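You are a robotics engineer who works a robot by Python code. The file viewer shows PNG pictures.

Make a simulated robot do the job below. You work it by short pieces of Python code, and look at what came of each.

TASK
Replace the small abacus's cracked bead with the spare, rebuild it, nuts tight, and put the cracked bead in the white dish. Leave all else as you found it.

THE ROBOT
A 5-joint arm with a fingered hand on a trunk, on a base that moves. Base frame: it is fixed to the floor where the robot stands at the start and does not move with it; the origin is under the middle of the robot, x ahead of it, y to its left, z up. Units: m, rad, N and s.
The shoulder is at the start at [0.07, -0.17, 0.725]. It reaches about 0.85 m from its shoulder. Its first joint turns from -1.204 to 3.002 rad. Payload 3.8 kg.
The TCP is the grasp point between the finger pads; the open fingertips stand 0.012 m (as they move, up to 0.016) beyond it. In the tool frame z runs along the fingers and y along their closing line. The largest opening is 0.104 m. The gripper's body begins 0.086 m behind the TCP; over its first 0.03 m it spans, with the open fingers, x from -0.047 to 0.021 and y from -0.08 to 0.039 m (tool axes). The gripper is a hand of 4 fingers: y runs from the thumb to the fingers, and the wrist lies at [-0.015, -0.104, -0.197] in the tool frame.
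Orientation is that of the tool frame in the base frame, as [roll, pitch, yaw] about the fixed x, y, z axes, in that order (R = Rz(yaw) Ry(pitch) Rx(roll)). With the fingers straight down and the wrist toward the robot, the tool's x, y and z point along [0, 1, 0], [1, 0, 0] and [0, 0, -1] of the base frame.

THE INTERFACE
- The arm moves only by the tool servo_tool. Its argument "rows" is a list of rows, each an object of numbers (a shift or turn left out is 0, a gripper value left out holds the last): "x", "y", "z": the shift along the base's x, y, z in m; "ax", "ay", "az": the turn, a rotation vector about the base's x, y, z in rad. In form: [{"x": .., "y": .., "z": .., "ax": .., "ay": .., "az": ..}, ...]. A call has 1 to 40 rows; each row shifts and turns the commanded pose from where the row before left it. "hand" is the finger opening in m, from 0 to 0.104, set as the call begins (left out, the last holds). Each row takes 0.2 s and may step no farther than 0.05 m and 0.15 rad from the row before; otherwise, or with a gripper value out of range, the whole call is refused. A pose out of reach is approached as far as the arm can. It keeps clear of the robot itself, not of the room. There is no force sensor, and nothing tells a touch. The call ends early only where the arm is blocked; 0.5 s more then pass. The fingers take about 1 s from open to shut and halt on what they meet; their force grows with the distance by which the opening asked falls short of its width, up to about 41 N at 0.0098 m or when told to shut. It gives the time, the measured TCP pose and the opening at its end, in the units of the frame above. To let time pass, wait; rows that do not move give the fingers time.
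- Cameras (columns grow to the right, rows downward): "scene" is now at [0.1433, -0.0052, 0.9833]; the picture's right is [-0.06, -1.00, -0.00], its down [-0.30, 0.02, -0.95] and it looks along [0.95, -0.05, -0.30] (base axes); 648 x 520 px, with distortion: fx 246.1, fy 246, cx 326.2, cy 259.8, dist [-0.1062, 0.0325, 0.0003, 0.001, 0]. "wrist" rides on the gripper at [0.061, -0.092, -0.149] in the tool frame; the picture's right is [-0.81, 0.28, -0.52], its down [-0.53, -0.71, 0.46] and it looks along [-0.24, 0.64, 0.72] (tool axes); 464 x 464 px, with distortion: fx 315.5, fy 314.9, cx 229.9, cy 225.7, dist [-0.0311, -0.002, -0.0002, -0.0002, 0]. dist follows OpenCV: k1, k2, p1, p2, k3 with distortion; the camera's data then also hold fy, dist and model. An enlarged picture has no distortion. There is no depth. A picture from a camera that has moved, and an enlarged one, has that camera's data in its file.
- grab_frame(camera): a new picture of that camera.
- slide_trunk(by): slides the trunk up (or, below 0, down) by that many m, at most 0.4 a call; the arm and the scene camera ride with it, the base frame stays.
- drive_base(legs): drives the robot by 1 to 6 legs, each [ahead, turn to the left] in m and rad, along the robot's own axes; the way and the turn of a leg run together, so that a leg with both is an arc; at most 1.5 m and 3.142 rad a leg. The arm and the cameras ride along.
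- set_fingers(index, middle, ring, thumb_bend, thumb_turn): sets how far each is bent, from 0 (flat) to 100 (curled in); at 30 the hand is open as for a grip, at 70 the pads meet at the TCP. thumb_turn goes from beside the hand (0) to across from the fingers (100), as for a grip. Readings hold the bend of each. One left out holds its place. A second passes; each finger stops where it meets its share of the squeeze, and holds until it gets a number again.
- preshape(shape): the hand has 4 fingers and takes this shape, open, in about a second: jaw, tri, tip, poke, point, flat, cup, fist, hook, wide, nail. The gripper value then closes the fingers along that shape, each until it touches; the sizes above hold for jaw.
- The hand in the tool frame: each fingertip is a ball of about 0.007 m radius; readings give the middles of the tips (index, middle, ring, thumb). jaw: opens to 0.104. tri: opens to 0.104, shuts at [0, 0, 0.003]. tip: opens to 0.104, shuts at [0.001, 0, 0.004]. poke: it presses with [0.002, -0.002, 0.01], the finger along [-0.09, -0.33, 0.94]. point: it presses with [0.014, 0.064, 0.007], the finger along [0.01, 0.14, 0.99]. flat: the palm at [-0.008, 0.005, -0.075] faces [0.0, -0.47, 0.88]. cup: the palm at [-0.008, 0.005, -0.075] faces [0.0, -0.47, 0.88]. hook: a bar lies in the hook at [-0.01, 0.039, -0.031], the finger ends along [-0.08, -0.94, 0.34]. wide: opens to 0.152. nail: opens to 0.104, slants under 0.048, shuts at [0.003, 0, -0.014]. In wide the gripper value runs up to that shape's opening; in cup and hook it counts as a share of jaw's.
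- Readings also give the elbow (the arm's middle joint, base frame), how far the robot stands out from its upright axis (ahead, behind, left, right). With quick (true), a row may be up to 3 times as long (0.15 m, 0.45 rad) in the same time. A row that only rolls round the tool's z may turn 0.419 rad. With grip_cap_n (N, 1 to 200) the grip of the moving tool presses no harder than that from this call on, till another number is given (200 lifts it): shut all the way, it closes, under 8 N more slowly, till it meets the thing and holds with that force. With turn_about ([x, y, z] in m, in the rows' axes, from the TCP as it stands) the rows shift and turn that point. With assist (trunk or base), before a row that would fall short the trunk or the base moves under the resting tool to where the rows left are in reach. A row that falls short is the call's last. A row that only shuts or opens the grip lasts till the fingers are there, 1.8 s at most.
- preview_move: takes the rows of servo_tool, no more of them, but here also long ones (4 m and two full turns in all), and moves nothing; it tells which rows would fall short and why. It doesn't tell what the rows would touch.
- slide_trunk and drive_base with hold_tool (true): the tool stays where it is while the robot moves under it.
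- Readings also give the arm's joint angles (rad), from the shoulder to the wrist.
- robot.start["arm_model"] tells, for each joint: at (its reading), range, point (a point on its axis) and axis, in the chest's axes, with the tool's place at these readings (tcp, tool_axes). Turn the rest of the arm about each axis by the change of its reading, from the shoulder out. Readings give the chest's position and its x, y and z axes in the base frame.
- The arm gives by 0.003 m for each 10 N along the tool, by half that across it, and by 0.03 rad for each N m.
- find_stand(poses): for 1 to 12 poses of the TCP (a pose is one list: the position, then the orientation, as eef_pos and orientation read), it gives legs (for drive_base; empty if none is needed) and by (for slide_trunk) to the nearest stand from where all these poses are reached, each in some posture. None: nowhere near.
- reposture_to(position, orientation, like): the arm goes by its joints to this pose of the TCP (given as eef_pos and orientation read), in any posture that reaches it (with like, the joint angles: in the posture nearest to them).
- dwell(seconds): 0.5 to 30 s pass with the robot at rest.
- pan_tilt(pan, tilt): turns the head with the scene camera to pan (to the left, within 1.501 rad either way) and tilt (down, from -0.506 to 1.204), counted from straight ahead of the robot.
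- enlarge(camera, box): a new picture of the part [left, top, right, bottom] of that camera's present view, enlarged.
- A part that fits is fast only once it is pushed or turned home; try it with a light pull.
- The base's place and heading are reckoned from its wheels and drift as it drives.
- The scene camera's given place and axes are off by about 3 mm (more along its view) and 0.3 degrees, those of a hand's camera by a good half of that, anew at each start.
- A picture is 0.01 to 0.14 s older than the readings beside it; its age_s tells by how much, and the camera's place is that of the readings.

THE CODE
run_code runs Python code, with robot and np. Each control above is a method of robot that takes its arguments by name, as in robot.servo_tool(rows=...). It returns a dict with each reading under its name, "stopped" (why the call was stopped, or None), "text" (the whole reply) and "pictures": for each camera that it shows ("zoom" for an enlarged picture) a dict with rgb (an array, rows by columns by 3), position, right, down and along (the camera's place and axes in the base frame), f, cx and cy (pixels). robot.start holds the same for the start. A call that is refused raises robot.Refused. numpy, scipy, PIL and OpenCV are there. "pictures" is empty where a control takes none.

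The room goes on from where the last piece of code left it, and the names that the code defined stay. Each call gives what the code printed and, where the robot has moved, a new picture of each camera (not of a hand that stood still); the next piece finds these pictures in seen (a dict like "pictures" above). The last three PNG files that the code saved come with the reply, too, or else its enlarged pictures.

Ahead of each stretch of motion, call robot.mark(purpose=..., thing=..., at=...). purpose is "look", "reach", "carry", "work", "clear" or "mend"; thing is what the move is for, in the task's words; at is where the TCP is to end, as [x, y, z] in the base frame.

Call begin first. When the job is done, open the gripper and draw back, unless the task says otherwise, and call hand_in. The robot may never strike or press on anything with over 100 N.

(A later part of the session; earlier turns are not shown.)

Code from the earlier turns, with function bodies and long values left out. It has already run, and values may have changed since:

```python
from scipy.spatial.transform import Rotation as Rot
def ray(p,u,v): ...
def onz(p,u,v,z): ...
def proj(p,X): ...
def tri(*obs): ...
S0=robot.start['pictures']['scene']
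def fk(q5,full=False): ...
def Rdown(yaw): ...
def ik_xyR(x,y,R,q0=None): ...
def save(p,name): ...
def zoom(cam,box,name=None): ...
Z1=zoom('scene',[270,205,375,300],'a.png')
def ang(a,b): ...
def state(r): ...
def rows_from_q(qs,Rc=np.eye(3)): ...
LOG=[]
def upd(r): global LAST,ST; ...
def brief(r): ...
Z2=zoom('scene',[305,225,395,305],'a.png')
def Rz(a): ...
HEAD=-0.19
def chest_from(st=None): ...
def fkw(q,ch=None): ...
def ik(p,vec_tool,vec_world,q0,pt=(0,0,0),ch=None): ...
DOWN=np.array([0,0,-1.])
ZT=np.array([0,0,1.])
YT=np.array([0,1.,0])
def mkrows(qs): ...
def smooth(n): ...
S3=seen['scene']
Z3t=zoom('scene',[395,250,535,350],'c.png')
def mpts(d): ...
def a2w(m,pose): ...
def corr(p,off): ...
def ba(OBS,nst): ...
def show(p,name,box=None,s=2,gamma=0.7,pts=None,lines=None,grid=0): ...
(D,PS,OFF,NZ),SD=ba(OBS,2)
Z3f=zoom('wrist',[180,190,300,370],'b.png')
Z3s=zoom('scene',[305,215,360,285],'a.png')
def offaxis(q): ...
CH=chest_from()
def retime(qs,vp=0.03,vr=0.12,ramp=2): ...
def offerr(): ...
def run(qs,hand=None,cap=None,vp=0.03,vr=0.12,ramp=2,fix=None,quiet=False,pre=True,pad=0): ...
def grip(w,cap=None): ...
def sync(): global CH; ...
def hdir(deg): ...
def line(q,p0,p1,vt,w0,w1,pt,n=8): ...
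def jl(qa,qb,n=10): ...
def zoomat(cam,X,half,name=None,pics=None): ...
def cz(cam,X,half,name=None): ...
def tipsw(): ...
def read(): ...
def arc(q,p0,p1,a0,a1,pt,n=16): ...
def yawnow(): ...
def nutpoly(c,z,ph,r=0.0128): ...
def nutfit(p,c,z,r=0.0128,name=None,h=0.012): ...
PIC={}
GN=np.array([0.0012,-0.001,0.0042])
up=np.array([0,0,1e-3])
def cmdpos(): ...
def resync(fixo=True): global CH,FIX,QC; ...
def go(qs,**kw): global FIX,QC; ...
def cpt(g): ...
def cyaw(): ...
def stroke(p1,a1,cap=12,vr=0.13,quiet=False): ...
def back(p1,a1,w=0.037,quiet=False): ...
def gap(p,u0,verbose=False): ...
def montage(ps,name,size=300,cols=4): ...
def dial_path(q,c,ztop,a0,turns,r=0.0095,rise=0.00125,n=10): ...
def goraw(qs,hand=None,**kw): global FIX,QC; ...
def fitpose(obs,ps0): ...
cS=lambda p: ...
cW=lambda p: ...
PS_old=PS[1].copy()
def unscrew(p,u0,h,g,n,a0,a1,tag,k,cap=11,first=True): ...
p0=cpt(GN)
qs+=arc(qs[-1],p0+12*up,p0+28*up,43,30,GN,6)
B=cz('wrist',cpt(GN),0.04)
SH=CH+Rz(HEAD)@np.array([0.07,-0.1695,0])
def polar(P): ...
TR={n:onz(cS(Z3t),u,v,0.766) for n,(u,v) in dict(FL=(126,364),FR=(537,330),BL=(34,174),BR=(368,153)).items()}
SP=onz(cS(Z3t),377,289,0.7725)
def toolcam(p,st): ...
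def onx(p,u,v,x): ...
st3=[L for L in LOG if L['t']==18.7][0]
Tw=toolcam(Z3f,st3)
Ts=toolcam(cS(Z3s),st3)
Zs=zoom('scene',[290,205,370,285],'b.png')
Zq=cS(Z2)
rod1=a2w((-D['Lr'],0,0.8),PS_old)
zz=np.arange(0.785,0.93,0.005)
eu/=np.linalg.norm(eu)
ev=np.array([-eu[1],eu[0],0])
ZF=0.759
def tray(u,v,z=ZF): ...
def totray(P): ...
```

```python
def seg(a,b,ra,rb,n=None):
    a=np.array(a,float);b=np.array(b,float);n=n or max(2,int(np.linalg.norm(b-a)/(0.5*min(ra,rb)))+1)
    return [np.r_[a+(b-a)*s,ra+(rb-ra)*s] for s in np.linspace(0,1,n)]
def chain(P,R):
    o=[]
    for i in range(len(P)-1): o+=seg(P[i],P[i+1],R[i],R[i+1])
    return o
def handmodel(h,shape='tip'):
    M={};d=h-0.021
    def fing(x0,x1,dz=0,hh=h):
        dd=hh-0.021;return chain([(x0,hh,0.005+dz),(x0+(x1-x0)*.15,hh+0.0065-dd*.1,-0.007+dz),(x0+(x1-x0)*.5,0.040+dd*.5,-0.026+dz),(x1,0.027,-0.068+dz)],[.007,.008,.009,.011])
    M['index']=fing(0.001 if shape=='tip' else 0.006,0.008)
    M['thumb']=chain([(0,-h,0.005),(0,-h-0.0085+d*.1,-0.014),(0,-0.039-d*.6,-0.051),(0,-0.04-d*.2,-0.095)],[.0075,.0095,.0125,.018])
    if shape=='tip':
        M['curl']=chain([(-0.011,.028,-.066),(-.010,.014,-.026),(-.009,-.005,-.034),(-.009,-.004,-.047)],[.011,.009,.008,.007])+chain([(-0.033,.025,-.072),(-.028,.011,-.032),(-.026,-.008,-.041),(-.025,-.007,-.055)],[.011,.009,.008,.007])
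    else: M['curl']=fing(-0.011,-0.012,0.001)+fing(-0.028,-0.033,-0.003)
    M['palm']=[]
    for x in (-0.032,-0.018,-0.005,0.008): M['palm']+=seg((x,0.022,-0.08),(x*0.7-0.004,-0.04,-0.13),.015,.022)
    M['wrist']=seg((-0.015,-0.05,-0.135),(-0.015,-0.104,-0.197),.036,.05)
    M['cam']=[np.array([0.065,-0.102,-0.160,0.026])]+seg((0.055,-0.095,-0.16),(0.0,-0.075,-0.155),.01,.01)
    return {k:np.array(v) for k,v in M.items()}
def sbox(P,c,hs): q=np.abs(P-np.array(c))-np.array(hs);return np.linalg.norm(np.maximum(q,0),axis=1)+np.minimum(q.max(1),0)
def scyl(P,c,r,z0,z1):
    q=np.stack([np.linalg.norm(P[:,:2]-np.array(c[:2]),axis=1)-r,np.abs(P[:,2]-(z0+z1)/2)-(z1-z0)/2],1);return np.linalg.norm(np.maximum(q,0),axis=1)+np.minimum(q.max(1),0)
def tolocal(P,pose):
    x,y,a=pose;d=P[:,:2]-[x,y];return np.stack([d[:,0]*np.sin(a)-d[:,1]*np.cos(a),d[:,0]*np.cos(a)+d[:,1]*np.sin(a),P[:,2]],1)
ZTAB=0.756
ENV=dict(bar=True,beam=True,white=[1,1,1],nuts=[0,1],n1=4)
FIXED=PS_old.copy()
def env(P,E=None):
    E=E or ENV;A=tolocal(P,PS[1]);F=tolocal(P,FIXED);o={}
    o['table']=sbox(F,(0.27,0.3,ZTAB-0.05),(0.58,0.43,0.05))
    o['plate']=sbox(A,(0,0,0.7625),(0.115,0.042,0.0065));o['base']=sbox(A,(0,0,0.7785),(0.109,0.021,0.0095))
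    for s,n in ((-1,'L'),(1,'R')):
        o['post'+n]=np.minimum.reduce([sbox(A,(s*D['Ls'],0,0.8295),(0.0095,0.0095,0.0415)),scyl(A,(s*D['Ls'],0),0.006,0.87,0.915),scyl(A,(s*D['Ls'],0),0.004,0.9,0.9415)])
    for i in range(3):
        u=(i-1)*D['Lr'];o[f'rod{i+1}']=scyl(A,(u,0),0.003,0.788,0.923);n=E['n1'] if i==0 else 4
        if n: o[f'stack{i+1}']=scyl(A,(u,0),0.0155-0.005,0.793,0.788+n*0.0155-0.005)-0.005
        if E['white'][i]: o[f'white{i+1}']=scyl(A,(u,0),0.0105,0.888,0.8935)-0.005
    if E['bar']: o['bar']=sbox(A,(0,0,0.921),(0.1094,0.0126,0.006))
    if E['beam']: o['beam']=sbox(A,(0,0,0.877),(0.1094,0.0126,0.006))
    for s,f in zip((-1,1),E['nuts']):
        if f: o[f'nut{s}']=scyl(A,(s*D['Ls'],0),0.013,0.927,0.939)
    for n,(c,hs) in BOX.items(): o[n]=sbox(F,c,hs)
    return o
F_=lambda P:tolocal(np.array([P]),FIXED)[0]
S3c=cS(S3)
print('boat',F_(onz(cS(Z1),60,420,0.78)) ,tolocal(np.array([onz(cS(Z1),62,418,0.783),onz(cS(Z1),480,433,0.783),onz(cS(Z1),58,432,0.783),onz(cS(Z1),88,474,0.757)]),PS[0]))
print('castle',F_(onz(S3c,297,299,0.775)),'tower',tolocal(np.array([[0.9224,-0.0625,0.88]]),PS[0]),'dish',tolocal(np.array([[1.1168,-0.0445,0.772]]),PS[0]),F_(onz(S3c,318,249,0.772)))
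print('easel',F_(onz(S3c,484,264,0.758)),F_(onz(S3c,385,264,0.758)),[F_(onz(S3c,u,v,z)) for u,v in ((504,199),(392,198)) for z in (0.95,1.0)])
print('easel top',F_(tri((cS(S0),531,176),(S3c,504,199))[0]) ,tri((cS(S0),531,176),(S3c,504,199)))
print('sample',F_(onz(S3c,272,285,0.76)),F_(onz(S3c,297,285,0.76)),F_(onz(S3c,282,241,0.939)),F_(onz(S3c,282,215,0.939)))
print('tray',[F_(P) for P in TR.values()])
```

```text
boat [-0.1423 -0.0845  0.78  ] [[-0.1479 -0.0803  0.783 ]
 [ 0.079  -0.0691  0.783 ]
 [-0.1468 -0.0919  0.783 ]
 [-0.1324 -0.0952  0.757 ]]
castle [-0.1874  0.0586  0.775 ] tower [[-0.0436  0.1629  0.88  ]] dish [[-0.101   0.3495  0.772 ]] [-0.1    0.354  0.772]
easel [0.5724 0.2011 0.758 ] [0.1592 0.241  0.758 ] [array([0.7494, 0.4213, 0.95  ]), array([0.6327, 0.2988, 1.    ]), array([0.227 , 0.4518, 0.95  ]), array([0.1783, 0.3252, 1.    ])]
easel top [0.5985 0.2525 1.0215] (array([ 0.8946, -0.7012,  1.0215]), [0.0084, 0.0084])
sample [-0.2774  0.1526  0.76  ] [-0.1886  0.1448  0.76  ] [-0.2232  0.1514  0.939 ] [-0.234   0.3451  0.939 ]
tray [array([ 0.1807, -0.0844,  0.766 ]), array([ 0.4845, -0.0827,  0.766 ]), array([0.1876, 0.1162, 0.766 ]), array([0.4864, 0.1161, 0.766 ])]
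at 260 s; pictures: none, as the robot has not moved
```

```python
BOX=dict(boat=((-0.034,-0.081,0.770),(0.115,0.016,0.014)),castle=((-0.187,0.058,0.772),(0.04,0.04,0.018)),towerp=((-0.044,0.163,0.764),(0.068,0.068,0.009)),tower=((-0.044,0.163,0.82),(0.028,0.028,0.062)),
 redbar=((0.07,0.2,0.766),(0.03,0.12,0.01)),easel=((0.38,0.3,0.89),(0.23,0.095,0.14)),sample=((-0.233,0.26,0.85),(0.045,0.115,0.095)))
def clear(P,R,HM,E=None,skip=(),extra=None,top=3):
    names=[];S=[]
    for k_,v in HM.items(): names+=[k_]*len(v);S.append(np.c_[P+v[:,:3]@R.T,v[:,3]])
    if extra is not None: names+=['arm']*len(extra);S.append(extra)
    S=np.vstack(S);o=env(S[:,:3],E);res=[]
    for k_,dv in o.items():
        if k_ in skip: continue
        dv=dv-S[:,3];i=dv.argmin();res.append((round(float(dv[i])*1000,1),names[i],k_))
    res.sort();return res[:top]
def armsph(q,ch=None):
    T,P=fk(q,True);c=CH if ch is None else ch;W=c+P@Rz(HEAD).T
    return np.array(seg(W[3],W[2],0.047,0.06,8)+seg(W[2],W[1],0.06,0.06,6))
def Rgrasp(phi,beta,alpha=0):
    # phi: azimuth of closing line from abacus normal (deg), beta: tilt about it (+ = index side up), alpha: closing-line tilt
    return Rz(PS[1][2]+np.radians(phi))@Rdown(0)@Rot.from_euler('y',-np.radians(beta)).as_matrix()@Rot.from_euler('x',np.radians(alpha)).as_matrix()
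R=Rgrasp(-90,40);print(R)
for i in (0,1,2,3):
    E=dict(bar=False,beam=False,white=[0,0,0],nuts=[0,0],n1=i);c=a2w((-D['Lr'],0,0.788+0.0155*(i+0.5)),PS[1]);out=[]
    for short in (0,0.004,0.007):
        HM=handmodel(np.sqrt(0.0215**2-short**2)+0.0015);res=[]
        for phi in range(-180,180,5):
            for beta in range(-75,76,5):
                R=Rgrasp(phi,beta);hd=R[:,2].copy();hd[2]=0;hd=hd/(np.linalg.norm(hd)+1e-9)
                if abs(beta)<10 and short: continue
                P=c-hd*short-R@np.array([0,0,0.005]);cl=clear(P,R,HM,E,skip=('stack1',),top=2);res.append((cl[0][0],phi,beta,cl))
        res.sort(key=lambda a:-a[0]);seen_=[]
        print('bead',i,'short',short)
        for r_ in res:
            if all(abs((r_[1]-a+180)%360-180)>25 or r_[2]*b<0 for a,b in seen_):
                seen_.append(r_[1:3]);print('   ',r_)
            if len(seen_)>=5: break
```

```text
[[ 0.7571 -0.1524 -0.6353]
 [-0.1167 -0.9883  0.098 ]
 [-0.6428  0.     -0.766 ]]
bead 0 short 0
    (-1.7, 85, 75, [(-1.7, 'index', 'postL'), (-1.5, 'thumb', 'stack2')])
    (-2.5, -95, -60, [(-2.5, 'thumb', 'postL'), (-2.4, 'index', 'stack2')])
    (-2.6, -20, 50, [(-2.6, 'palm', 'postL'), (0.0, 'index', 'base')])
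    (-5.2, -155, -55, [(-5.2, 'thumb', 'postL'), (0.3, 'thumb', 'base')])
    (-5.3, -90, 40, [(-5.3, 'curl', 'rod1'), (-5.1, 'index', 'stack2')])
bead 0 short 0.004
    (-0.1, 85, 55, [(-0.1, 'index', 'base'), (-0.0, 'index', 'postL')])
    (-0.3, -95, -55, [(-0.3, 'thumb', 'postL'), (-0.0, 'index', 'stack2')])
    (-2.1, -90, 40, [(-2.1, 'index', 'stack2'), (-1.7, 'curl', 'rod1')])
    (-3.1, 90, -40, [(-3.1, 'thumb', 'stack2'), (-1.8, 'index', 'postL')])
    (-5.3, -155, -50, [(-5.3, 'thumb', 'postL'), (0.3, 'thumb', 'base')])
bead 0 short 0.007
    (0.3, -95, -55, [(0.3, 'thumb', 'base'), (1.8, 'curl', 'boat')])
    (0.1, 85, 40, [(0.1, 'index', 'base'), (0.9, 'index', 'postL')])
    (-0.6, -90, 40, [(-0.6, 'wrist', 'sample'), (0.1, 'index', 'base')])
    (-0.6, 90, -40, [(-0.6, 'thumb', 'stack2'), (0.3, 'thumb', 'base')])
    (-5.2, -20, 45, [(-5.2, 'curl', 'postL'), (0.3, 'thumb', 'base')])
bead 1 short 0
    (-1.6, -95, -75, [(-1.6, 'index', 'stack2'), (-1.3, 'thumb', 'postL')])
    (-1.7, 85, 75, [(-1.7, 'index', 'postL'), (-1.5, 'thumb', 'stack2')])
    (-2.6, -20, 50, [(-2.6, 'palm', 'postL'), (2.2, 'curl', 'rod1')])
    (-3.6, -85, 45, [(-3.6, 'thumb', 'postL'), (-3.6, 'wrist', 'sample')])
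    (-4.1, -55, -15, [(-4.1, 'curl', 'rod2'), (-3.7, 'curl', 'stack2')])
bead 1 short 0.004
    (0.9, 85, 75, [(0.9, 'thumb', 'stack2'), (1.0, 'index', 'postL')])
    (0.8, -95, -75, [(0.8, 'thumb', 'postL'), (1.0, 'index', 'stack2')])
    (-2.1, -90, 40, [(-2.1, 'index', 'stack2'), (-1.7, 'curl', 'rod1')])
    (-2.5, 90, -45, [(-2.5, 'thumb', 'stack2'), (-0.7, 'index', 'postL')])
    (-4.5, -55, -10, [(-4.5, 'curl', 'rod2'), (-4.4, 'palm', 'rod1')])
bead 1 short 0.007
    (3.1, 85, 75, [(3.1, 'index', 'postL'), (3.1, 'thumb', 'stack2')])
    (2.8, -95, -70, [(2.8, 'thumb', 'postL'), (3.1, 'index', 'stack2')])
    (0.4, -90, 40, [(0.4, 'index', 'stack2'), (1.1, 'curl', 'rod1')])
    (-0.6, 90, -40, [(-0.6, 'thumb', 'stack2'), (0.9, 'index', 'postL')])
    (-5.2, -20, 45, [(-5.2, 'curl', 'postL'), (4.8, 'curl', 'rod1')])
bead 2 short 0
    (-1.6, -95, -75, [(-1.6, 'index', 'stack2'), (-1.3, 'thumb', 'postL')])
    (-1.7, 85, 75, [(-1.7, 'index', 'postL'), (-1.5, 'thumb', 'stack2')])
    (-1.8, -55, -20, [(-1.8, 'palm', 'rod2'), (-1.5, 'index', 'stack2')])
    (-2.4, -20, 50, [(-2.4, 'palm', 'postL'), (2.2, 'curl', 'rod1')])
    (-3.6, -85, 45, [(-3.6, 'thumb', 'postL'), (-3.5, 'cam', 'sample')])
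bead 2 short 0.004
    (0.9, 85, 75, [(0.9, 'thumb', 'stack2'), (1.0, 'index', 'postL')])
    (0.8, -95, -75, [(0.8, 'thumb', 'postL'), (1.0, 'index', 'stack2')])
    (-1.7, -90, 45, [(-1.7, 'index', 'stack2'), (1.3, 'thumb', 'postL')])
    (-2.1, 90, -50, [(-2.1, 'thumb', 'stack2'), (-1.3, 'wrist', 'tower')])
    (-3.3, -55, -15, [(-3.3, 'index', 'stack2'), (-2.4, 'curl', 'rod2')])
bead 2 short 0.007
    (3.1, 85, 75, [(3.1, 'index', 'postL'), (3.1, 'thumb', 'stack2')])
    (3.0, -95, -75, [(3.0, 'thumb', 'postL'), (3.2, 'index', 'stack2')])
    (0.9, -90, 45, [(0.9, 'index', 'stack2'), (2.3, 'wrist', 'sample')])
    (-0.1, 90, -45, [(-0.1, 'thumb', 'stack2'), (2.1, 'index', 'postL')])
    (-2.1, 35, -10, [(-2.1, 'palm', 'rod2'), (-1.1, 'palm', 'rod1')])
bead 3 short 0
    (4.1, 30, -15, [(4.1, 'curl', 'rod2'), (5.2, 'palm', 'rod1')])
    (1.0, -65, -15, [(1.0, 'index', 'rod2'), (1.6, 'index', 'stack2')])
    (0.3, -20, 55, [(0.3, 'thumb', 'postL'), (5.7, 'curl', 'rod1')])
    (-0.4, -135, -5, [(-0.4, 'palm', 'rod1'), (0.2, 'palm', 'postL')])
    (-1.4, 115, -5, [(-1.4, 'curl', 'postL'), (-0.4, 'palm', 'rod1')])
bead 3 short 0.004
    (3.3, 30, -10, [(3.3, 'palm', 'rod1'), (4.0, 'curl', 'rod2')])
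    (0.9, 85, 75, [(0.9, 'thumb', 'stack2'), (1.0, 'index', 'postL')])
    (0.8, -95, -75, [(0.8, 'thumb', 'postL'), (1.0, 'index', 'stack2')])
    (0.6, -20, 50, [(0.6, 'thumb', 'postL'), (5.7, 'curl', 'rod1')])
    (-0.4, -60, -15, [(-0.4, 'index', 'rod2'), (0.4, 'index', 'stack2')])
bead 3 short 0.007
    (3.9, 30, -10, [(3.9, 'curl', 'rod2'), (5.2, 'palm', 'rod1')])
    (3.1, 85, 75, [(3.1, 'index', 'postL'), (3.1, 'thumb', 'stack2')])
    (3.0, -95, -75, [(3.0, 'thumb', 'postL'), (3.2, 'index', 'stack2')])
    (1.1, -90, 50, [(1.1, 'index', 'stack2'), (1.6, 'wrist', 'sample')])
    (0.6, 90, -50, [(0.6, 'thumb', 'stack2'), (2.8, 'index', 'postL')])
at 260 s; pictures: none, as the robot has not moved
```

```python
def Rgrasp(phi,beta,alpha=0):
    # + beta = index side down
    return Rz(PS[1][2]+np.radians(phi))@Rdown(0)@Rot.from_euler('y',-np.radians(beta)).as_matrix()@Rot.from_euler('x',np.radians(alpha)).as_matrix()
ENV['nuts']=[0,1]
B=PIC['nutL_held'];X,e=tri((B,318/1.3,295/1.3),(cS(Zs),311,347));P,R=fkw(QC);print('nut top',X,e,R.T@(X-P),ST['R'].T@(X-ST['p']))
AXN=R.T@DOWN;CN=R.T@(X-0.006*ZT-P);print(AXN,CN)
def chk(qs,h=0.021,shape='tip',E=None,skip=(),top=3):
    HM=handmodel(h,shape);best={}
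    for i,q in enumerate(qs):
        P,R=fkw(q)
        for c in clear(P,R,HM,E,skip,armsph(q),top=6):
            if c[2] not in best or c[0]<best[c[2]][0]: best[c[2]]=c+(i,)
    return sorted(best.values())[:top]
for n,(u,v) in dict(A=(0.085,0.14),B=(0.12,0.11),C=(0.15,0.076),E=(0.262,0.038),F=(0.213,0.10),bar=(0.05,0.055)).items():
    for vt in (ZT,AXN):
        q,e=ik(tray(u,v,ZF+0.007),vt,DOWN,[1,0.4,0.8,-1.2,0.2],GN);R=fkw(q)[1]
        print(n,q,round(e,4),'yaw',round(np.degrees(np.arctan2(R[1,1],R[0,1]))+11),chk([q],skip=('table',),top=2))
```

```text
nut top [0.7618 0.0311 0.9837] [0.0014, 0.0014] [ 0.0061 -0.0073 -0.0092] [ 0.0042 -0.0064 -0.0092]
[ 0.329  -0.      0.9443] [ 0.008  -0.0073 -0.0036]
A [ 0.9545  0.38    0.7656 -1.1413  0.3643] 0.0 yaw -35 [(18.5, 'cam', 'bar', 0), (21.8, 'cam', 'nut1', 0)]
A [ 0.9136  0.3552  0.8355 -1.0909 -0.1953] 0.0 yaw -7 [(10.1, 'cam', 'bar', 0), (11.0, 'cam', 'beam', 0)]
B [ 0.8729  0.4446  0.8927 -1.2257  0.4772] 0.0 yaw -42 [(47.8, 'cam', 'bar', 0), (51.0, 'cam', 'nut1', 0)]
B [ 0.8411  0.4205  0.9452 -1.1613 -0.0975] 0.0 yaw -14 [(38.6, 'cam', 'bar', 0), (39.1, 'cam', 'beam', 0)]
C [ 0.7871  0.5093  1.0171 -1.3183  0.6089] 0.0 yaw -51 [(74.7, 'cam', 'bar', 0), (79.6, 'cam', 'nut1', 0)]
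C [ 0.7616  0.4865  1.0581 -1.2403  0.0165] 0.0 yaw -21 [(65.9, 'cam', 'bar', 0), (66.3, 'cam', 'beam', 0)]
E [ 0.8963  0.649   0.7087 -1.1818  0.678 ] 0.0 yaw -63 [(186.9, 'cam', 'bar', 0), (191.6, 'cam', 'nut1', 0)]
E [ 0.8638  0.6289  0.7621 -1.1122  0.0962] 0.0 yaw -34 [(162.3, 'cam', 'bar', 0), (162.4, 'cam', 'beam', 0)]
F [ 1.1058  0.5467  0.3921 -0.951   0.3978] 0.0 yaw -47 [(138.5, 'cam', 'bar', 0), (141.7, 'cam', 'nut1', 0)]
F [ 1.0303  0.5229  0.5262 -0.942  -0.1227] 0.0 yaw -20 [(116.7, 'cam', 'bar', 0), (116.9, 'cam', 'beam', 0)]
bar [ 0.6087  0.4095  1.4161 -1.5017  0.5738] 0.0 yaw -41 [(24.9, 'cam', 'bar', 0), (26.8, 'cam', 'nut1', 0)]
bar [ 0.5867  0.382   1.4479 -1.4151 -0.0324] 0.0 yaw -11 [(59.2, 'palm', 'beam', 0), (61.7, 'wrist', 'bar', 0)]
at 260 s; pictures: none, as the robot has not moved
```

```python
from scipy.interpolate import CubicSpline,PchipInterpolator
def path(q,pts,vt,vw,pt,n=24,ch=None):
    pts=np.array(pts,float);d=np.r_[0,np.cumsum(np.linalg.norm(np.diff(pts,axis=0),axis=1))];f=PchipInterpolator(d,pts,axis=0);out=[]
    P,R=fkw(q,ch);w0=R@(np.array(vt)/np.linalg.norm(vt))
    for s in np.linspace(0,1,n+1)[1:]:
        b=min(1,s*1.4);q,e=ik(f(s*d[-1]),vt,w0*(1-b)+np.array(vw)*b,q,pt,ch);assert e<4e-4,(s,e,q);out.append(q)
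    return out
def ony(p,u,v,y):
    o,d=ray(p,u,v);return o+d*(y-o[1])/d[1]
Tb=toolcam(B,ST);t=ony(Tb,318/1.3,295/1.3,-0.001);print('top in tool',t,'centre',t+0.006*AXN)
CN=t+0.006*AXN
PL={'nutL':tray(0.262,0.038)}
p0=cpt(CN);tg=PL['nutL']+[0,0,0.006+0.025]
qs=path(QC,[p0,p0+[-0.005,-0.06,0.012],[0.72,-0.24,0.985],[0.655,-0.44,0.87],tg],AXN,DOWN,CN)
print(chk(qs,top=4))
robot.mark(purpose='carry',thing='left nut',at=list(map(float,fkw(qs[-1])[0]-[0,0,0.025])))
go(qs,vp=0.035)
A=cz('scene',tg,0.07,'a.png');B=cz('wrist',tg,0.07,'b.png');PIC['nutLtray']=(A,B,ST)
```

```text
top in tool [-0.0011 -0.001   0.0011] centre [ 0.0009 -0.001   0.0067]
[(28.4, 'thumb', 'table', 23), (34.9, 'index', 'postL', 0), (40.3, 'thumb', 'postR', 6), (40.5, 'thumb', 'nut1', 6)]
t 264.5 n 20 stop None p [ 0.6325 -0.4898  0.7964] err mm [-1.5  0.3 -0.2] rad [-0.008  0.002  0.002] op 0.0202 bend [62.0, 100.0, 100.0, 63.0, 100.0]
at 265 s; pictures: scene, wrist, a.png, b.png
```

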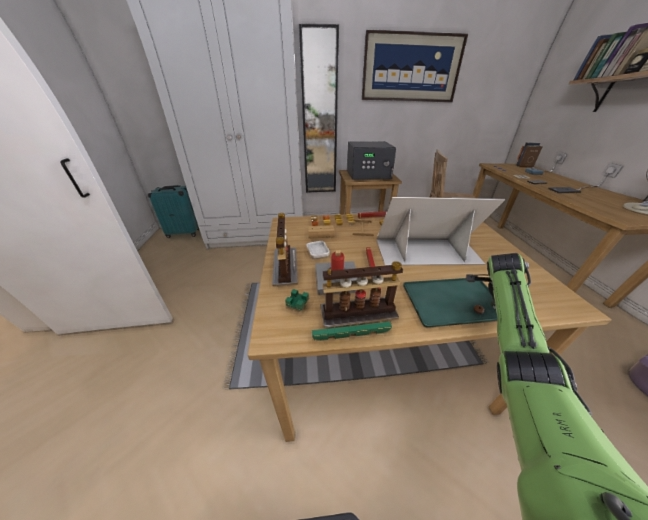

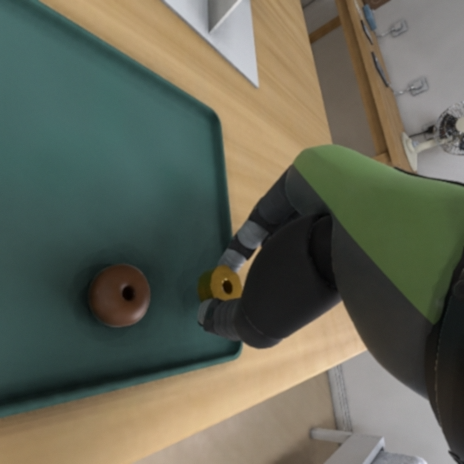

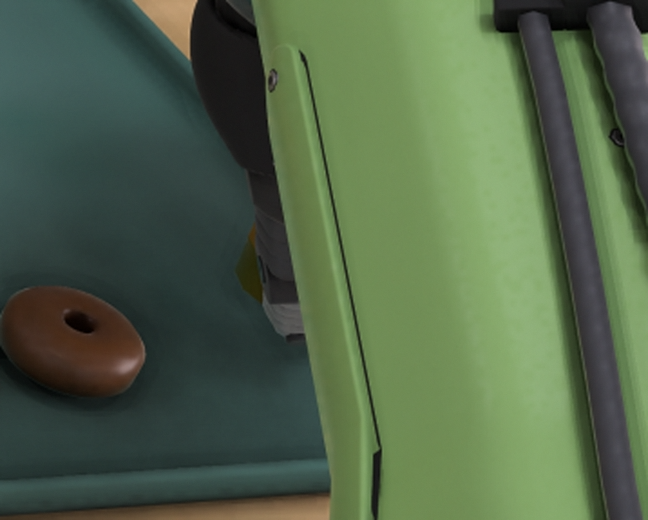

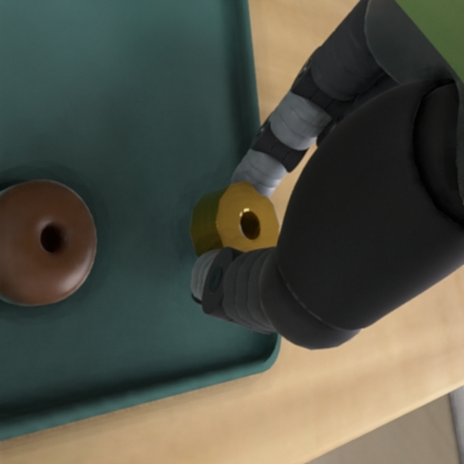

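```python
print(tri((A,80,322),(B,52,238)))
W=cW(seen['wrist']);
for z in (0.768,0.772,0.776): print(z,onz(W,128,293,z),np.linalg.norm(onz(W,121,263.5,z-0.0078)-onz(W,118,327.5,z-0.0078)),onz(A,80,322,z))
Z5=cS(zoom('scene',[312,250,412,335],'c.png'))
p0=cpt(CN);tg=PL['nutL']+[0,0,0.006]
go(line(QC,p0,tg,AXN,DOWN,DOWN,CN,4),vp=0.008,ramp=1)
B=cz('wrist',tg,0.04,'b.png')
```

```text
(array([ 0.6427, -0.4339,  0.7799]), [0.0017, 0.0017])
0.768 [ 0.6417 -0.4435  0.768 ] 0.03433426627971288 [ 0.6508 -0.4448  0.768 ]
0.772 [ 0.6417 -0.4409  0.772 ] 0.033458933179477277 [ 0.6482 -0.4404  0.772 ]
0.776 [ 0.6418 -0.4383  0.776 ] 0.032583600079241805 [ 0.6455 -0.436   0.776 ]
t 265.9 n 5 stop None p [ 0.6327 -0.4886  0.7766] err mm [-1.3  1.5  5. ] rad [-0.01  -0.004 -0.001] op 0.0202 bend [62.0, 100.0, 100.0, 63.0, 100.0]
at 266 s; pictures: scene, wrist, c.png, b.png
```

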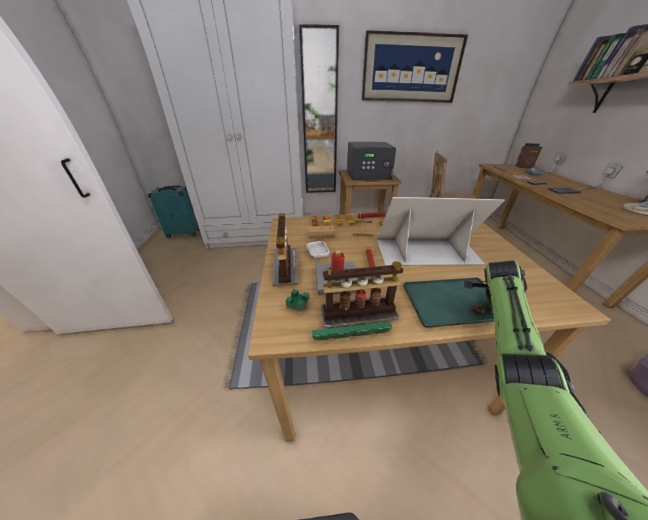

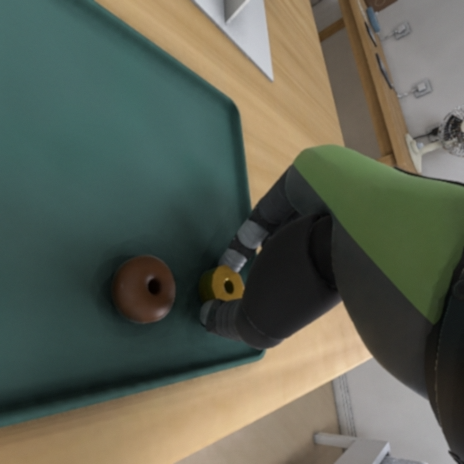

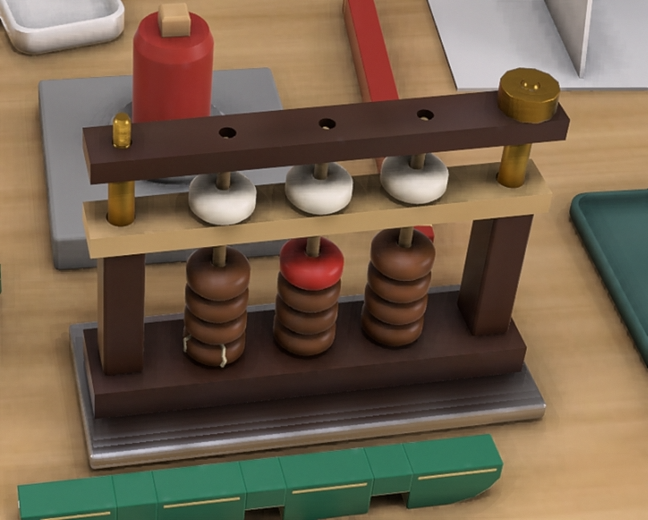

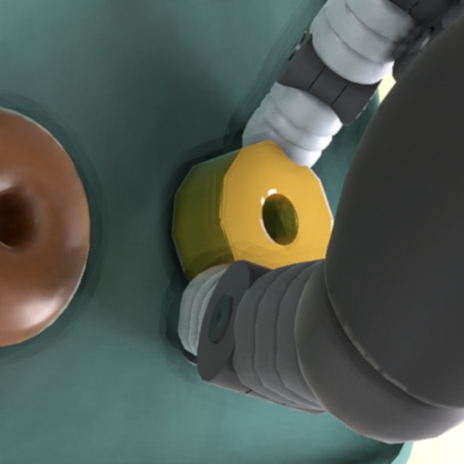

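```python
ZF=0.764;ZTAB=0.760
PL['nutL']=ST['p']+ST['R']@CN;PL['nutL'][2]=ZF;print(PL)
TR={n:onz(cS(Z3t),u,v,0.771) for n,(u,v) in dict(FL=(126,364),FR=(537,330),BL=(34,174),BR=(368,153)).items()}
def tray(u,v,z=None): P=TR['FL']+u*eu+v*ev;P[2]=ZF if z is None else z;return P
SP=np.array([0.6425,-0.434,ZF]);print(totray(SP),totray(PL['nutL']))
p5,e5=fitpose([(Z5,dict(NR=(530,81),H1=(227,132),H2=(327,123),H3=(425,115),BBL=(82,128),BFL=(89,163),BFLb=(91,184),BFR=(569,119),BFRb=(566,138),MFL=(88,237),MFLb=(91,258),MFR=(551,194),WFL=(93,392),WFLb=(96,418)),1)],PS[1]);print(p5,e5,PS[1])
PS[1]=(p5+PS[1])/2 if np.abs(p5-PS[1])[:2].max()<0.001 else p5
pR=a2w((D['Ls'],0,D['zb']+0.008),PS[1]);print(pR)
q=QC
for psi in (-70,-65,-60,-55,-20,10,15,20,25):
    q,e=ik(pR,YT,hdir(psi),[0.9,0.15,1.5,-1.8,0],GN);print(psi,q,round(e,5),'tilt',np.degrees(np.arcsin(fkw(q)[1][2,0])).round(1),chk([q],skip=('nut1','postR'),top=3))
```

```text
{'nutL': array([ 0.631, -0.489,  0.764])}
[0.2076 0.0411] [0.2638 0.0403]
[ 0.7579 -0.0663 -0.1475] [-0.3  1.3  0.  -0.1 -0.2 -0.1 -0.3 -0.4  0.2 -0.5  0.4 -0.4 -0.4 -0.5 -0.  -0.1 -0.8  0.5  1.1  0.1 -0.2 -0.6  0.5 -0.7  0.7  0.6 -0.7  0.9] [ 0.7575 -0.066  -0.153 ]
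[ 0.7437 -0.1586  0.9347]
-70 [ 0.6502  0.2577  1.8945 -1.6535  1.2223] 0.0 tilt 41.0 [(-1.1, 'thumb', 'bar', 0), (23.3, 'thumb', 'rod3', 0), (32.8, 'thumb', 'white3', 0)]
-65 [ 0.736   0.2428  1.8155 -1.7557  1.0475] 0.0 tilt 31.9 [(-1.1, 'thumb', 'bar', 0), (24.8, 'thumb', 'rod3', 0), (33.6, 'thumb', 'white3', 0)]
-60 [ 0.7921  0.2331  1.7523 -1.8073  0.9048] 0.0 tilt 25.4 [(-1.0, 'thumb', 'bar', 0), (26.3, 'thumb', 'rod3', 0), (34.5, 'thumb', 'white3', 0)]
-55 [ 0.8329  0.2251  1.7006 -1.8362  0.777 ] 0.0 tilt 20.2 [(-0.7, 'thumb', 'bar', 0), (27.9, 'thumb', 'rod3', 0), (35.5, 'thumb', 'white3', 0)]
-20 [ 0.9382  0.1778  1.5488 -1.8503  0.0189] 0.0 tilt -5.4 [(2.6, 'thumb', 'bar', 0), (40.1, 'thumb', 'rod3', 0), (43.6, 'thumb', 'white3', 0)]
10 [ 0.852   0.1388  1.6813 -1.7524 -0.5991] 0.0 tilt -28.2 [(2.1, 'thumb', 'bar', 0), (35.9, 'index', 'rod3', 0), (42.2, 'index', 'white3', 0)]
15 [ 0.8143  0.1332  1.7313 -1.7129 -0.7084] 0.0 tilt -33.4 [(1.8, 'thumb', 'bar', 0), (32.7, 'index', 'rod3', 0), (41.0, 'index', 'white3', 0)]
20 [ 0.7649  0.1285  1.7904 -1.656  -0.8224] 0.0 tilt -39.5 [(1.5, 'thumb', 'bar', 0), (28.8, 'index', 'rod3', 0), (39.9, 'index', 'white3', 0)]
25 [ 0.6989  0.125   1.8579 -1.5702 -0.9435] 0.0 tilt -46.9 [(1.2, 'thumb', 'bar', 0), (24.2, 'index', 'rod3', 0), (38.7, 'index', 'white3', 0)]
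at 266 s; pictures: none, as the robot has not moved
```

```python
robot.mark(purpose='clear',thing='left nut',at=list(map(float,fkw(QC)[0]+[0,0,0.03])))
p0=cpt(CN)
go(line(QC,p0,p0+4*up,AXN,DOWN,DOWN,CN,2),vp=0.002,ramp=0,hand=0.04,pad=1)
p0=cpt(GN)
q1=line(QC,p0,p0+20*up,AXN,DOWN,DOWN,GN,3)
q2=path(q1[-1],[p0+20*up,p0+[0.005,0.015,0.08],[0.70,-0.30,0.965],pR+[-0.003,-0.02,0.04],pR+[0,0,0.02],pR],YT,hdir(-59),GN,n=30)
qs=q1+q2;print(chk(qs,h=0.028,skip=('table',),top=4))
robot.mark(purpose='reach',thing='right nut',at=list(map(float,fkw(qs[-1])[0])))
go(qs[:-3],vp=0.035)
B=cz('wrist',pR,0.04);show(B,'b.png',s=1.3,pts=proj(B,[*tipsw()[[0,3]],a2w(mpts(D)['NR'],PS[1])]));print(nutfit(B,pR,D['zn']),cpt(GN)-pR)
A=cz('scene',PL['nutL']+[0,0.03,0],0.06,'a.png');PIC['tray1']=A
```

```text
t 267.8 n 3 stop None p [ 0.6322 -0.4897  0.7749] err mm [-1.8  0.4 -0.7] rad [-0.009  0.     0.001] op 0.032 bend [62.0, 96.0, 98.0, 59.0, 100.0]
[(0.8, 'thumb', 'bar', 32), (6.5, 'thumb', 'nut1', 32), (15.5, 'thumb', 'postR', 32), (24.0, 'thumb', 'rod3', 32)]
t 271.3 n 15 stop None p [ 0.7359 -0.1777  0.9772] err mm [-3.4  0.8 -0.7] rad [-0.001 -0.002  0.002] op 0.0403 bend [54.0, 93.0, 95.0, 55.0, 100.0]
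{'c': array([ 0.7431, -0.1603]), 'z': np.float64(0.9417), 'ph': np.float64(22.2), 'r': np.float64(0.01325), 'top': [(368, 22), (367, 23), (367, 23), (366, 20), (364, 25)]} [-0.0026 -0.0177  0.0397]
at 271 s; pictures: scene, wrist, b.png, a.png
```

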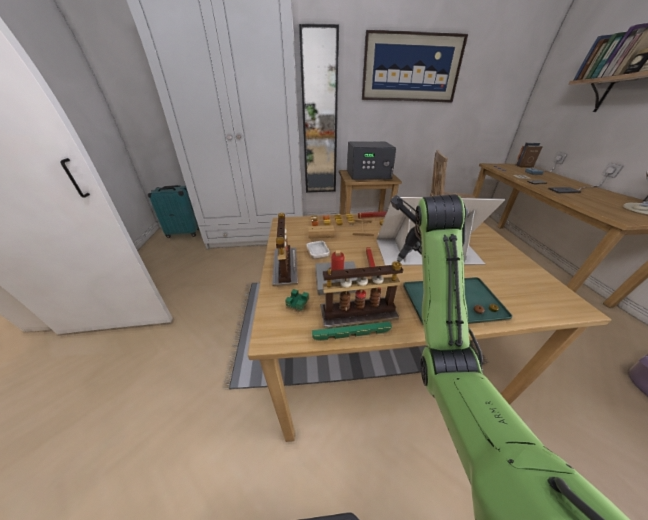

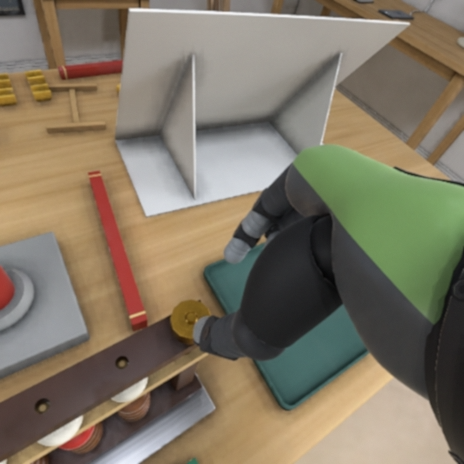

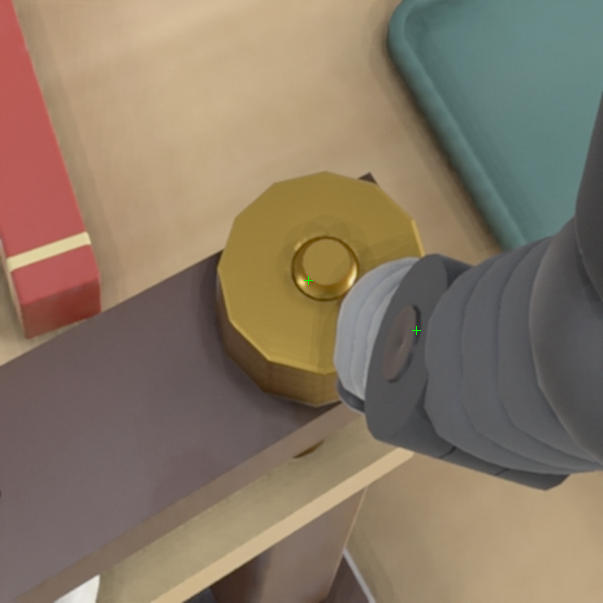

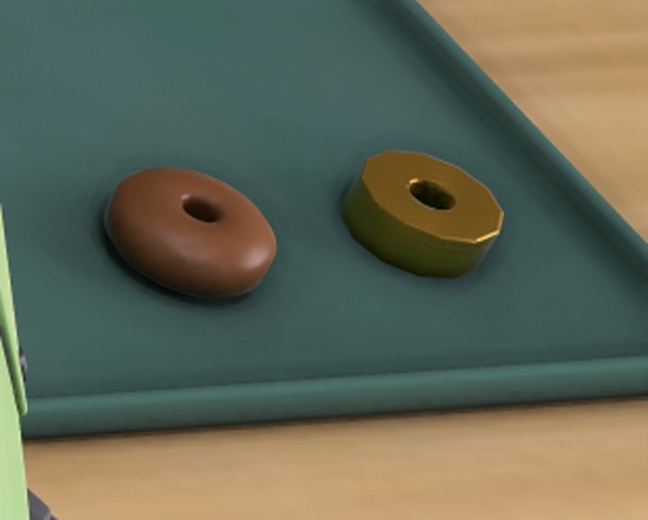

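```python
print('cmd vs tracked',(cmdpos()-fkw(QC)[0])*1000,offerr()[0])
pR=np.array([0.7440,-0.1592,pR[2]])
p0=cpt(GN)
go(path(QC,[p0,pR+[0,-0.003,0.018],pR+0.3*up],YT,hdir(-59),GN,n=8),vp=0.012,ramp=1)
B=cz('wrist',pR,0.04);show(B,'b.png',s=1.3,pts=proj(B,[*tipsw()[[0,3]],np.r_[pR[:2],D['zn']]]));print(nutfit(B,pR,D['zn']))
A=cz('scene',pR,0.04);show(A,'a.png',s=1.2,pts=proj(A,[*tipsw()[[0,3]],np.r_[pR[:2],D['zn']]]))
```

```text
cmd vs tracked [-2.6266  0.5486 -0.3611] -0.006015625
t 272.6 n 5 stop None p [ 0.7402 -0.1599  0.9372] err mm [-1.9  1.6 -1.2] rad [-0.005 -0.003  0.006] op 0.0403 bend [54.0, 93.0, 95.0, 55.0, 100.0]
{'c': array([ 0.7439, -0.16  ]), 'z': np.float64(0.9366), 'ph': np.float64(20.6), 'r': np.float64(0.01369), 'top': [(549, 21), (547, 21), (546, 20), (546, 21), (546, 20)]}
at 273 s; pictures: scene, wrist, b.png, a.png
```

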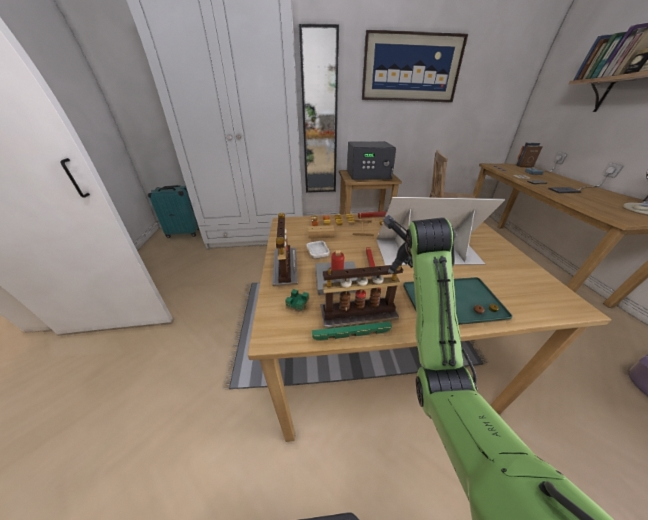

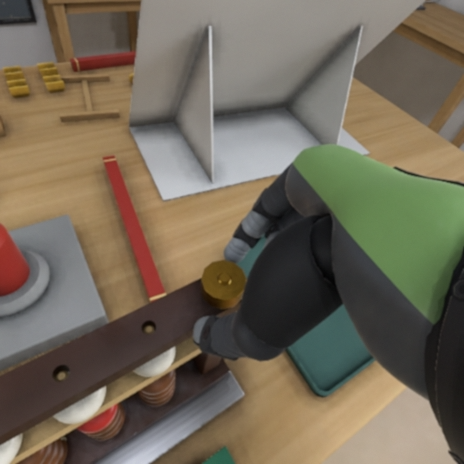

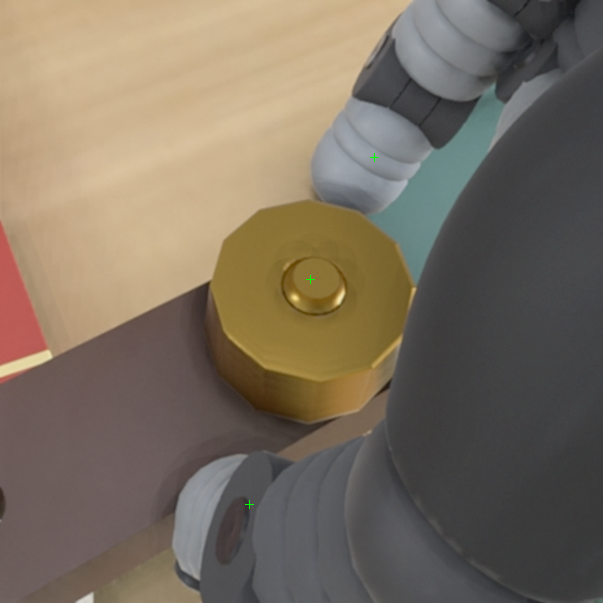

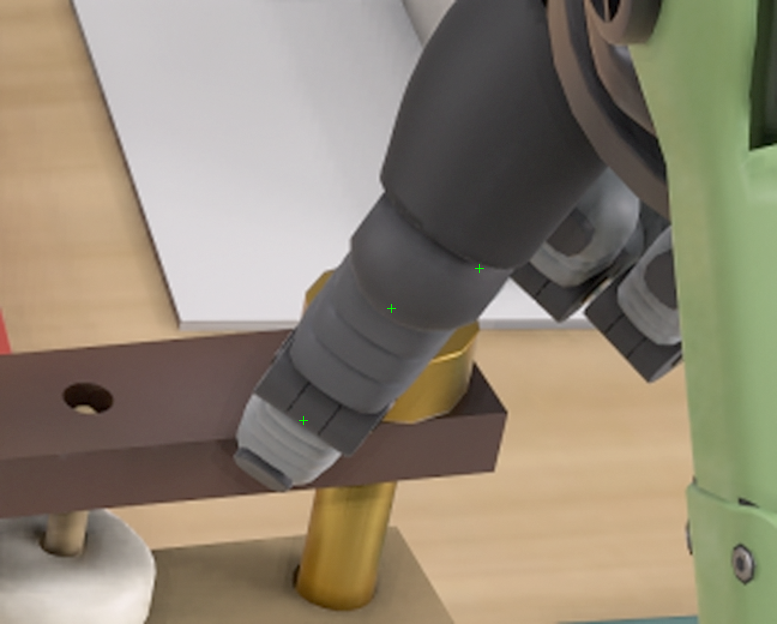

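```python
resync()
robot.mark(purpose='work',thing='right nut',at=[0.744,-0.157,0.940])
go(line(QC,cpt(GN),pR+0.5*up,YT,hdir(-59),hdir(-59),GN,2),vp=0.005,ramp=0)
h,g,k,free=unscrew(pR,D['Ls'],0.0,0.5,3,-59,15,'r',0,cap=12,first=False);print(free)
```

```text
resync cmd-read mm [-0.7 -0.9  0.8] CH [0.1502 0.2139 1.1043] fix [ 0.0055 -0.0019  0.0051]
t 273.2 n 1 stop None p [ 0.7419 -0.161   0.938 ] err mm [-0.2  0.5 -0.6] rad [0.005 0.003 0.001] op 0.0403 bend [54.0, 93.0, 95.0, 55.0, 100.0]
code27:15: RuntimeWarning: All-NaN slice encountered
  return round(float(np.nanmedian(out)),2)
1 (0.0194, 0.0183) h 0.23 gap nan phase 7.3 t 278.4 tipx [(-0.0006, -0.001), (0.0009, 0.0004)] dz -1.0
True
at 278 s; pictures: scene, wrist, a.png
```

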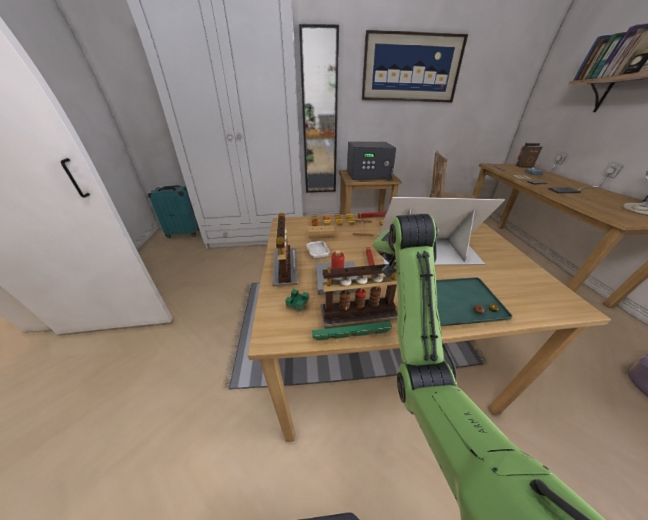

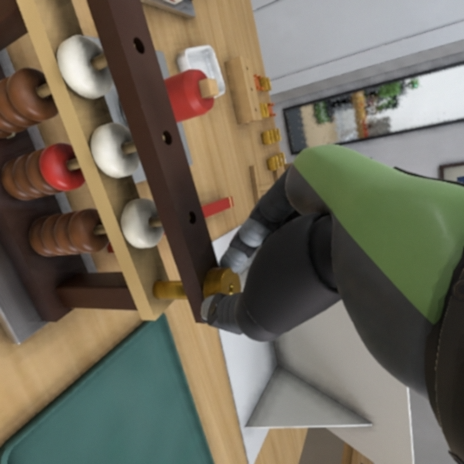

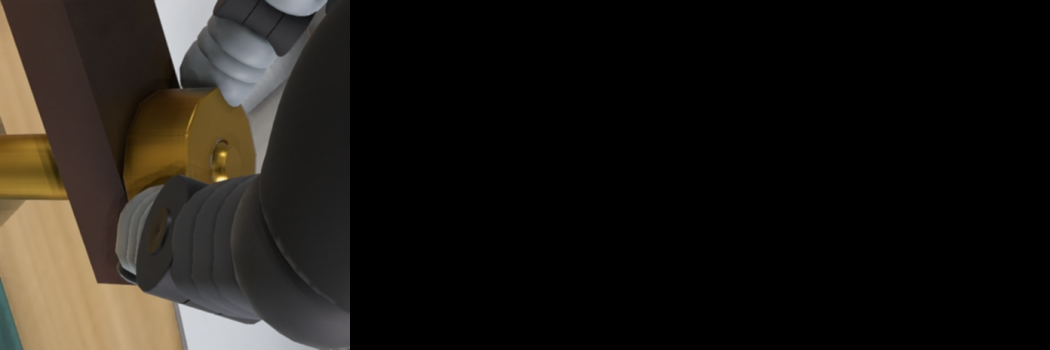

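```python
Z6=cS(zoom('scene',[312,250,412,335]))
def wire(ps=None,parts=('bar','beam','base','plate')):
    ps=PS[1] if ps is None else ps;L=[]
    def box(lu,lv,z0,z1):
        L.append([a2w(m,ps) for m in [(-lu,-lv,z1),(lu,-lv,z1),(lu,lv,z1),(-lu,lv,z1),(-lu,-lv,z1),(-lu,-lv,z0),(lu,-lv,z0),(lu,-lv,z1)]])
    if 'bar' in parts: box(D['Lb'],D['Wb'],D['zb0'],D['zb'])
    if 'beam' in parts: box(D['Lb'],D['Wb'],D['zm0'],D['zm'])
    if 'base' in parts: box(D['Lw'],D['Ww'],D['zp'],D['zw'])
    return L
show(Z6,'a.png',s=1.5,lines=[proj(Z6,l) for l in wire()])
B=PIC['r1end'];show(B,'b.png',s=1.3,pts=proj(B,[*tipsw()[[0,3]],np.r_[pR[:2],D['zn']]]),lines=[proj(B,l) for l in wire()])
for L in LOG[-3:]: print(L['t'],L['p'],L['op'],L['bend'],L['tips'][0],L['tips'][3])
```

```text
273.2 [ 0.7419 -0.161   0.938 ] 0.0403 [54.0, 93.0, 95.0, 55.0, 100.0] [-0.0002, 0.0267, 0.0032] [0.0006, -0.0278, 0.003]
275.1 [ 0.7418 -0.1583  0.9399] 0.0194 [57.0, 93.0, 95.0, 66.0, 100.0] [-0.0006, 0.0234, 0.0043] [-0.001, -0.0174, 0.004]
278.4 [ 0.7441 -0.1575  0.9406] 0.0183 [61.0, 100.0, 100.0, 66.0, 100.0] [0.0009, 0.0177, 0.0029] [0.0004, -0.0149, 0.003]
at 278 s; pictures: a.png, b.png
```

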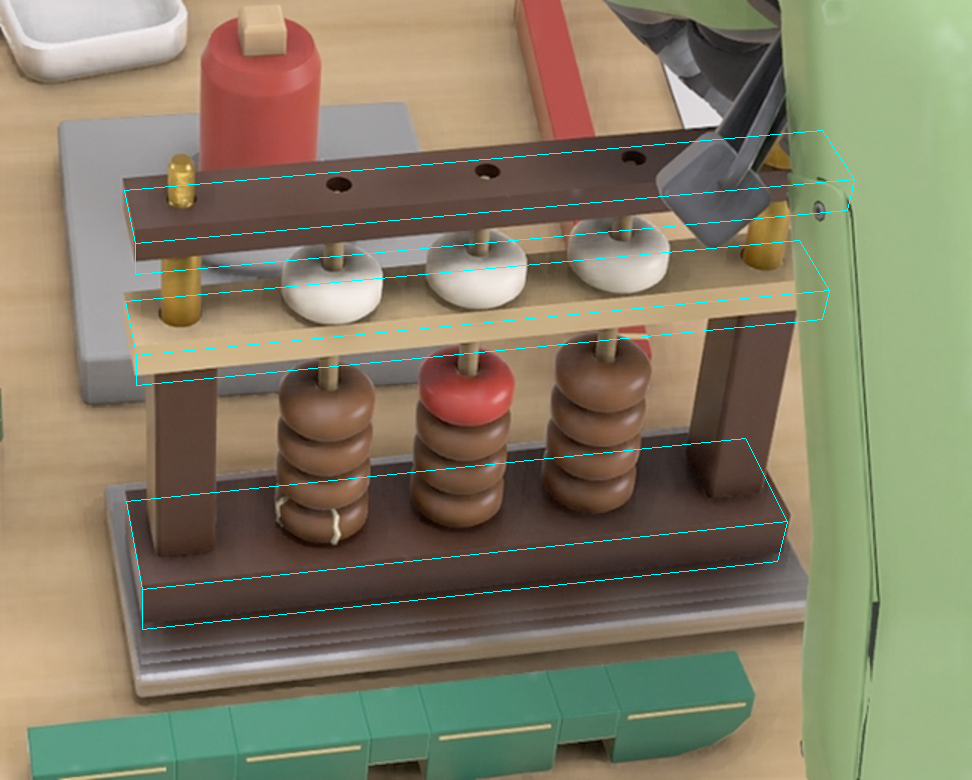

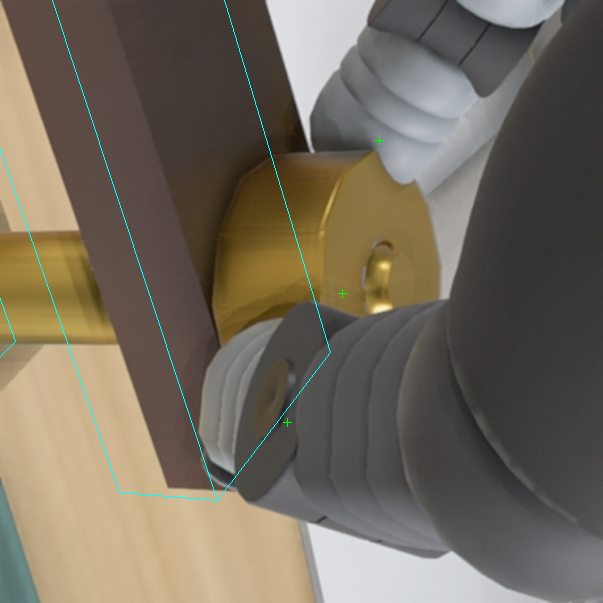

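```python
robot.mark(purpose='work',thing='right nut',at=[0.742,-0.161,0.940])
back(pR+1.5*up,-54)
Z6=cS(zoom('scene',[312,250,412,335]));show(Z6,'a.png',s=1.5,lines=[proj(Z6,l) for l in wire()])
B=cz('wrist',pR,0.03);show(B,'b.png',s=1.3,pts=proj(B,[*tipsw()[[0,3]],np.r_[pR[:2],D['zn']]]),lines=[proj(B,l) for l in wire()]);print(nutfit(B,pR,D['zn']))
```

```text
t 282.7 n 15 stop None p [ 0.7423 -0.1613  0.9405] err mm [-0.2  0.2  0.7] rad [0.003 0.004 0.004] op 0.0351 bend [55.0, 93.0, 95.0, 57.0, 100.0]
{'c': array([ 0.7434, -0.1598]), 'z': np.float64(0.9394), 'ph': np.float64(0.8), 'r': np.float64(0.01339), 'top': [(381, 1), (378, 1), (372, 3), (354, 27), (350, 0)]}
at 283 s; pictures: scene, wrist, a.png, b.png
```

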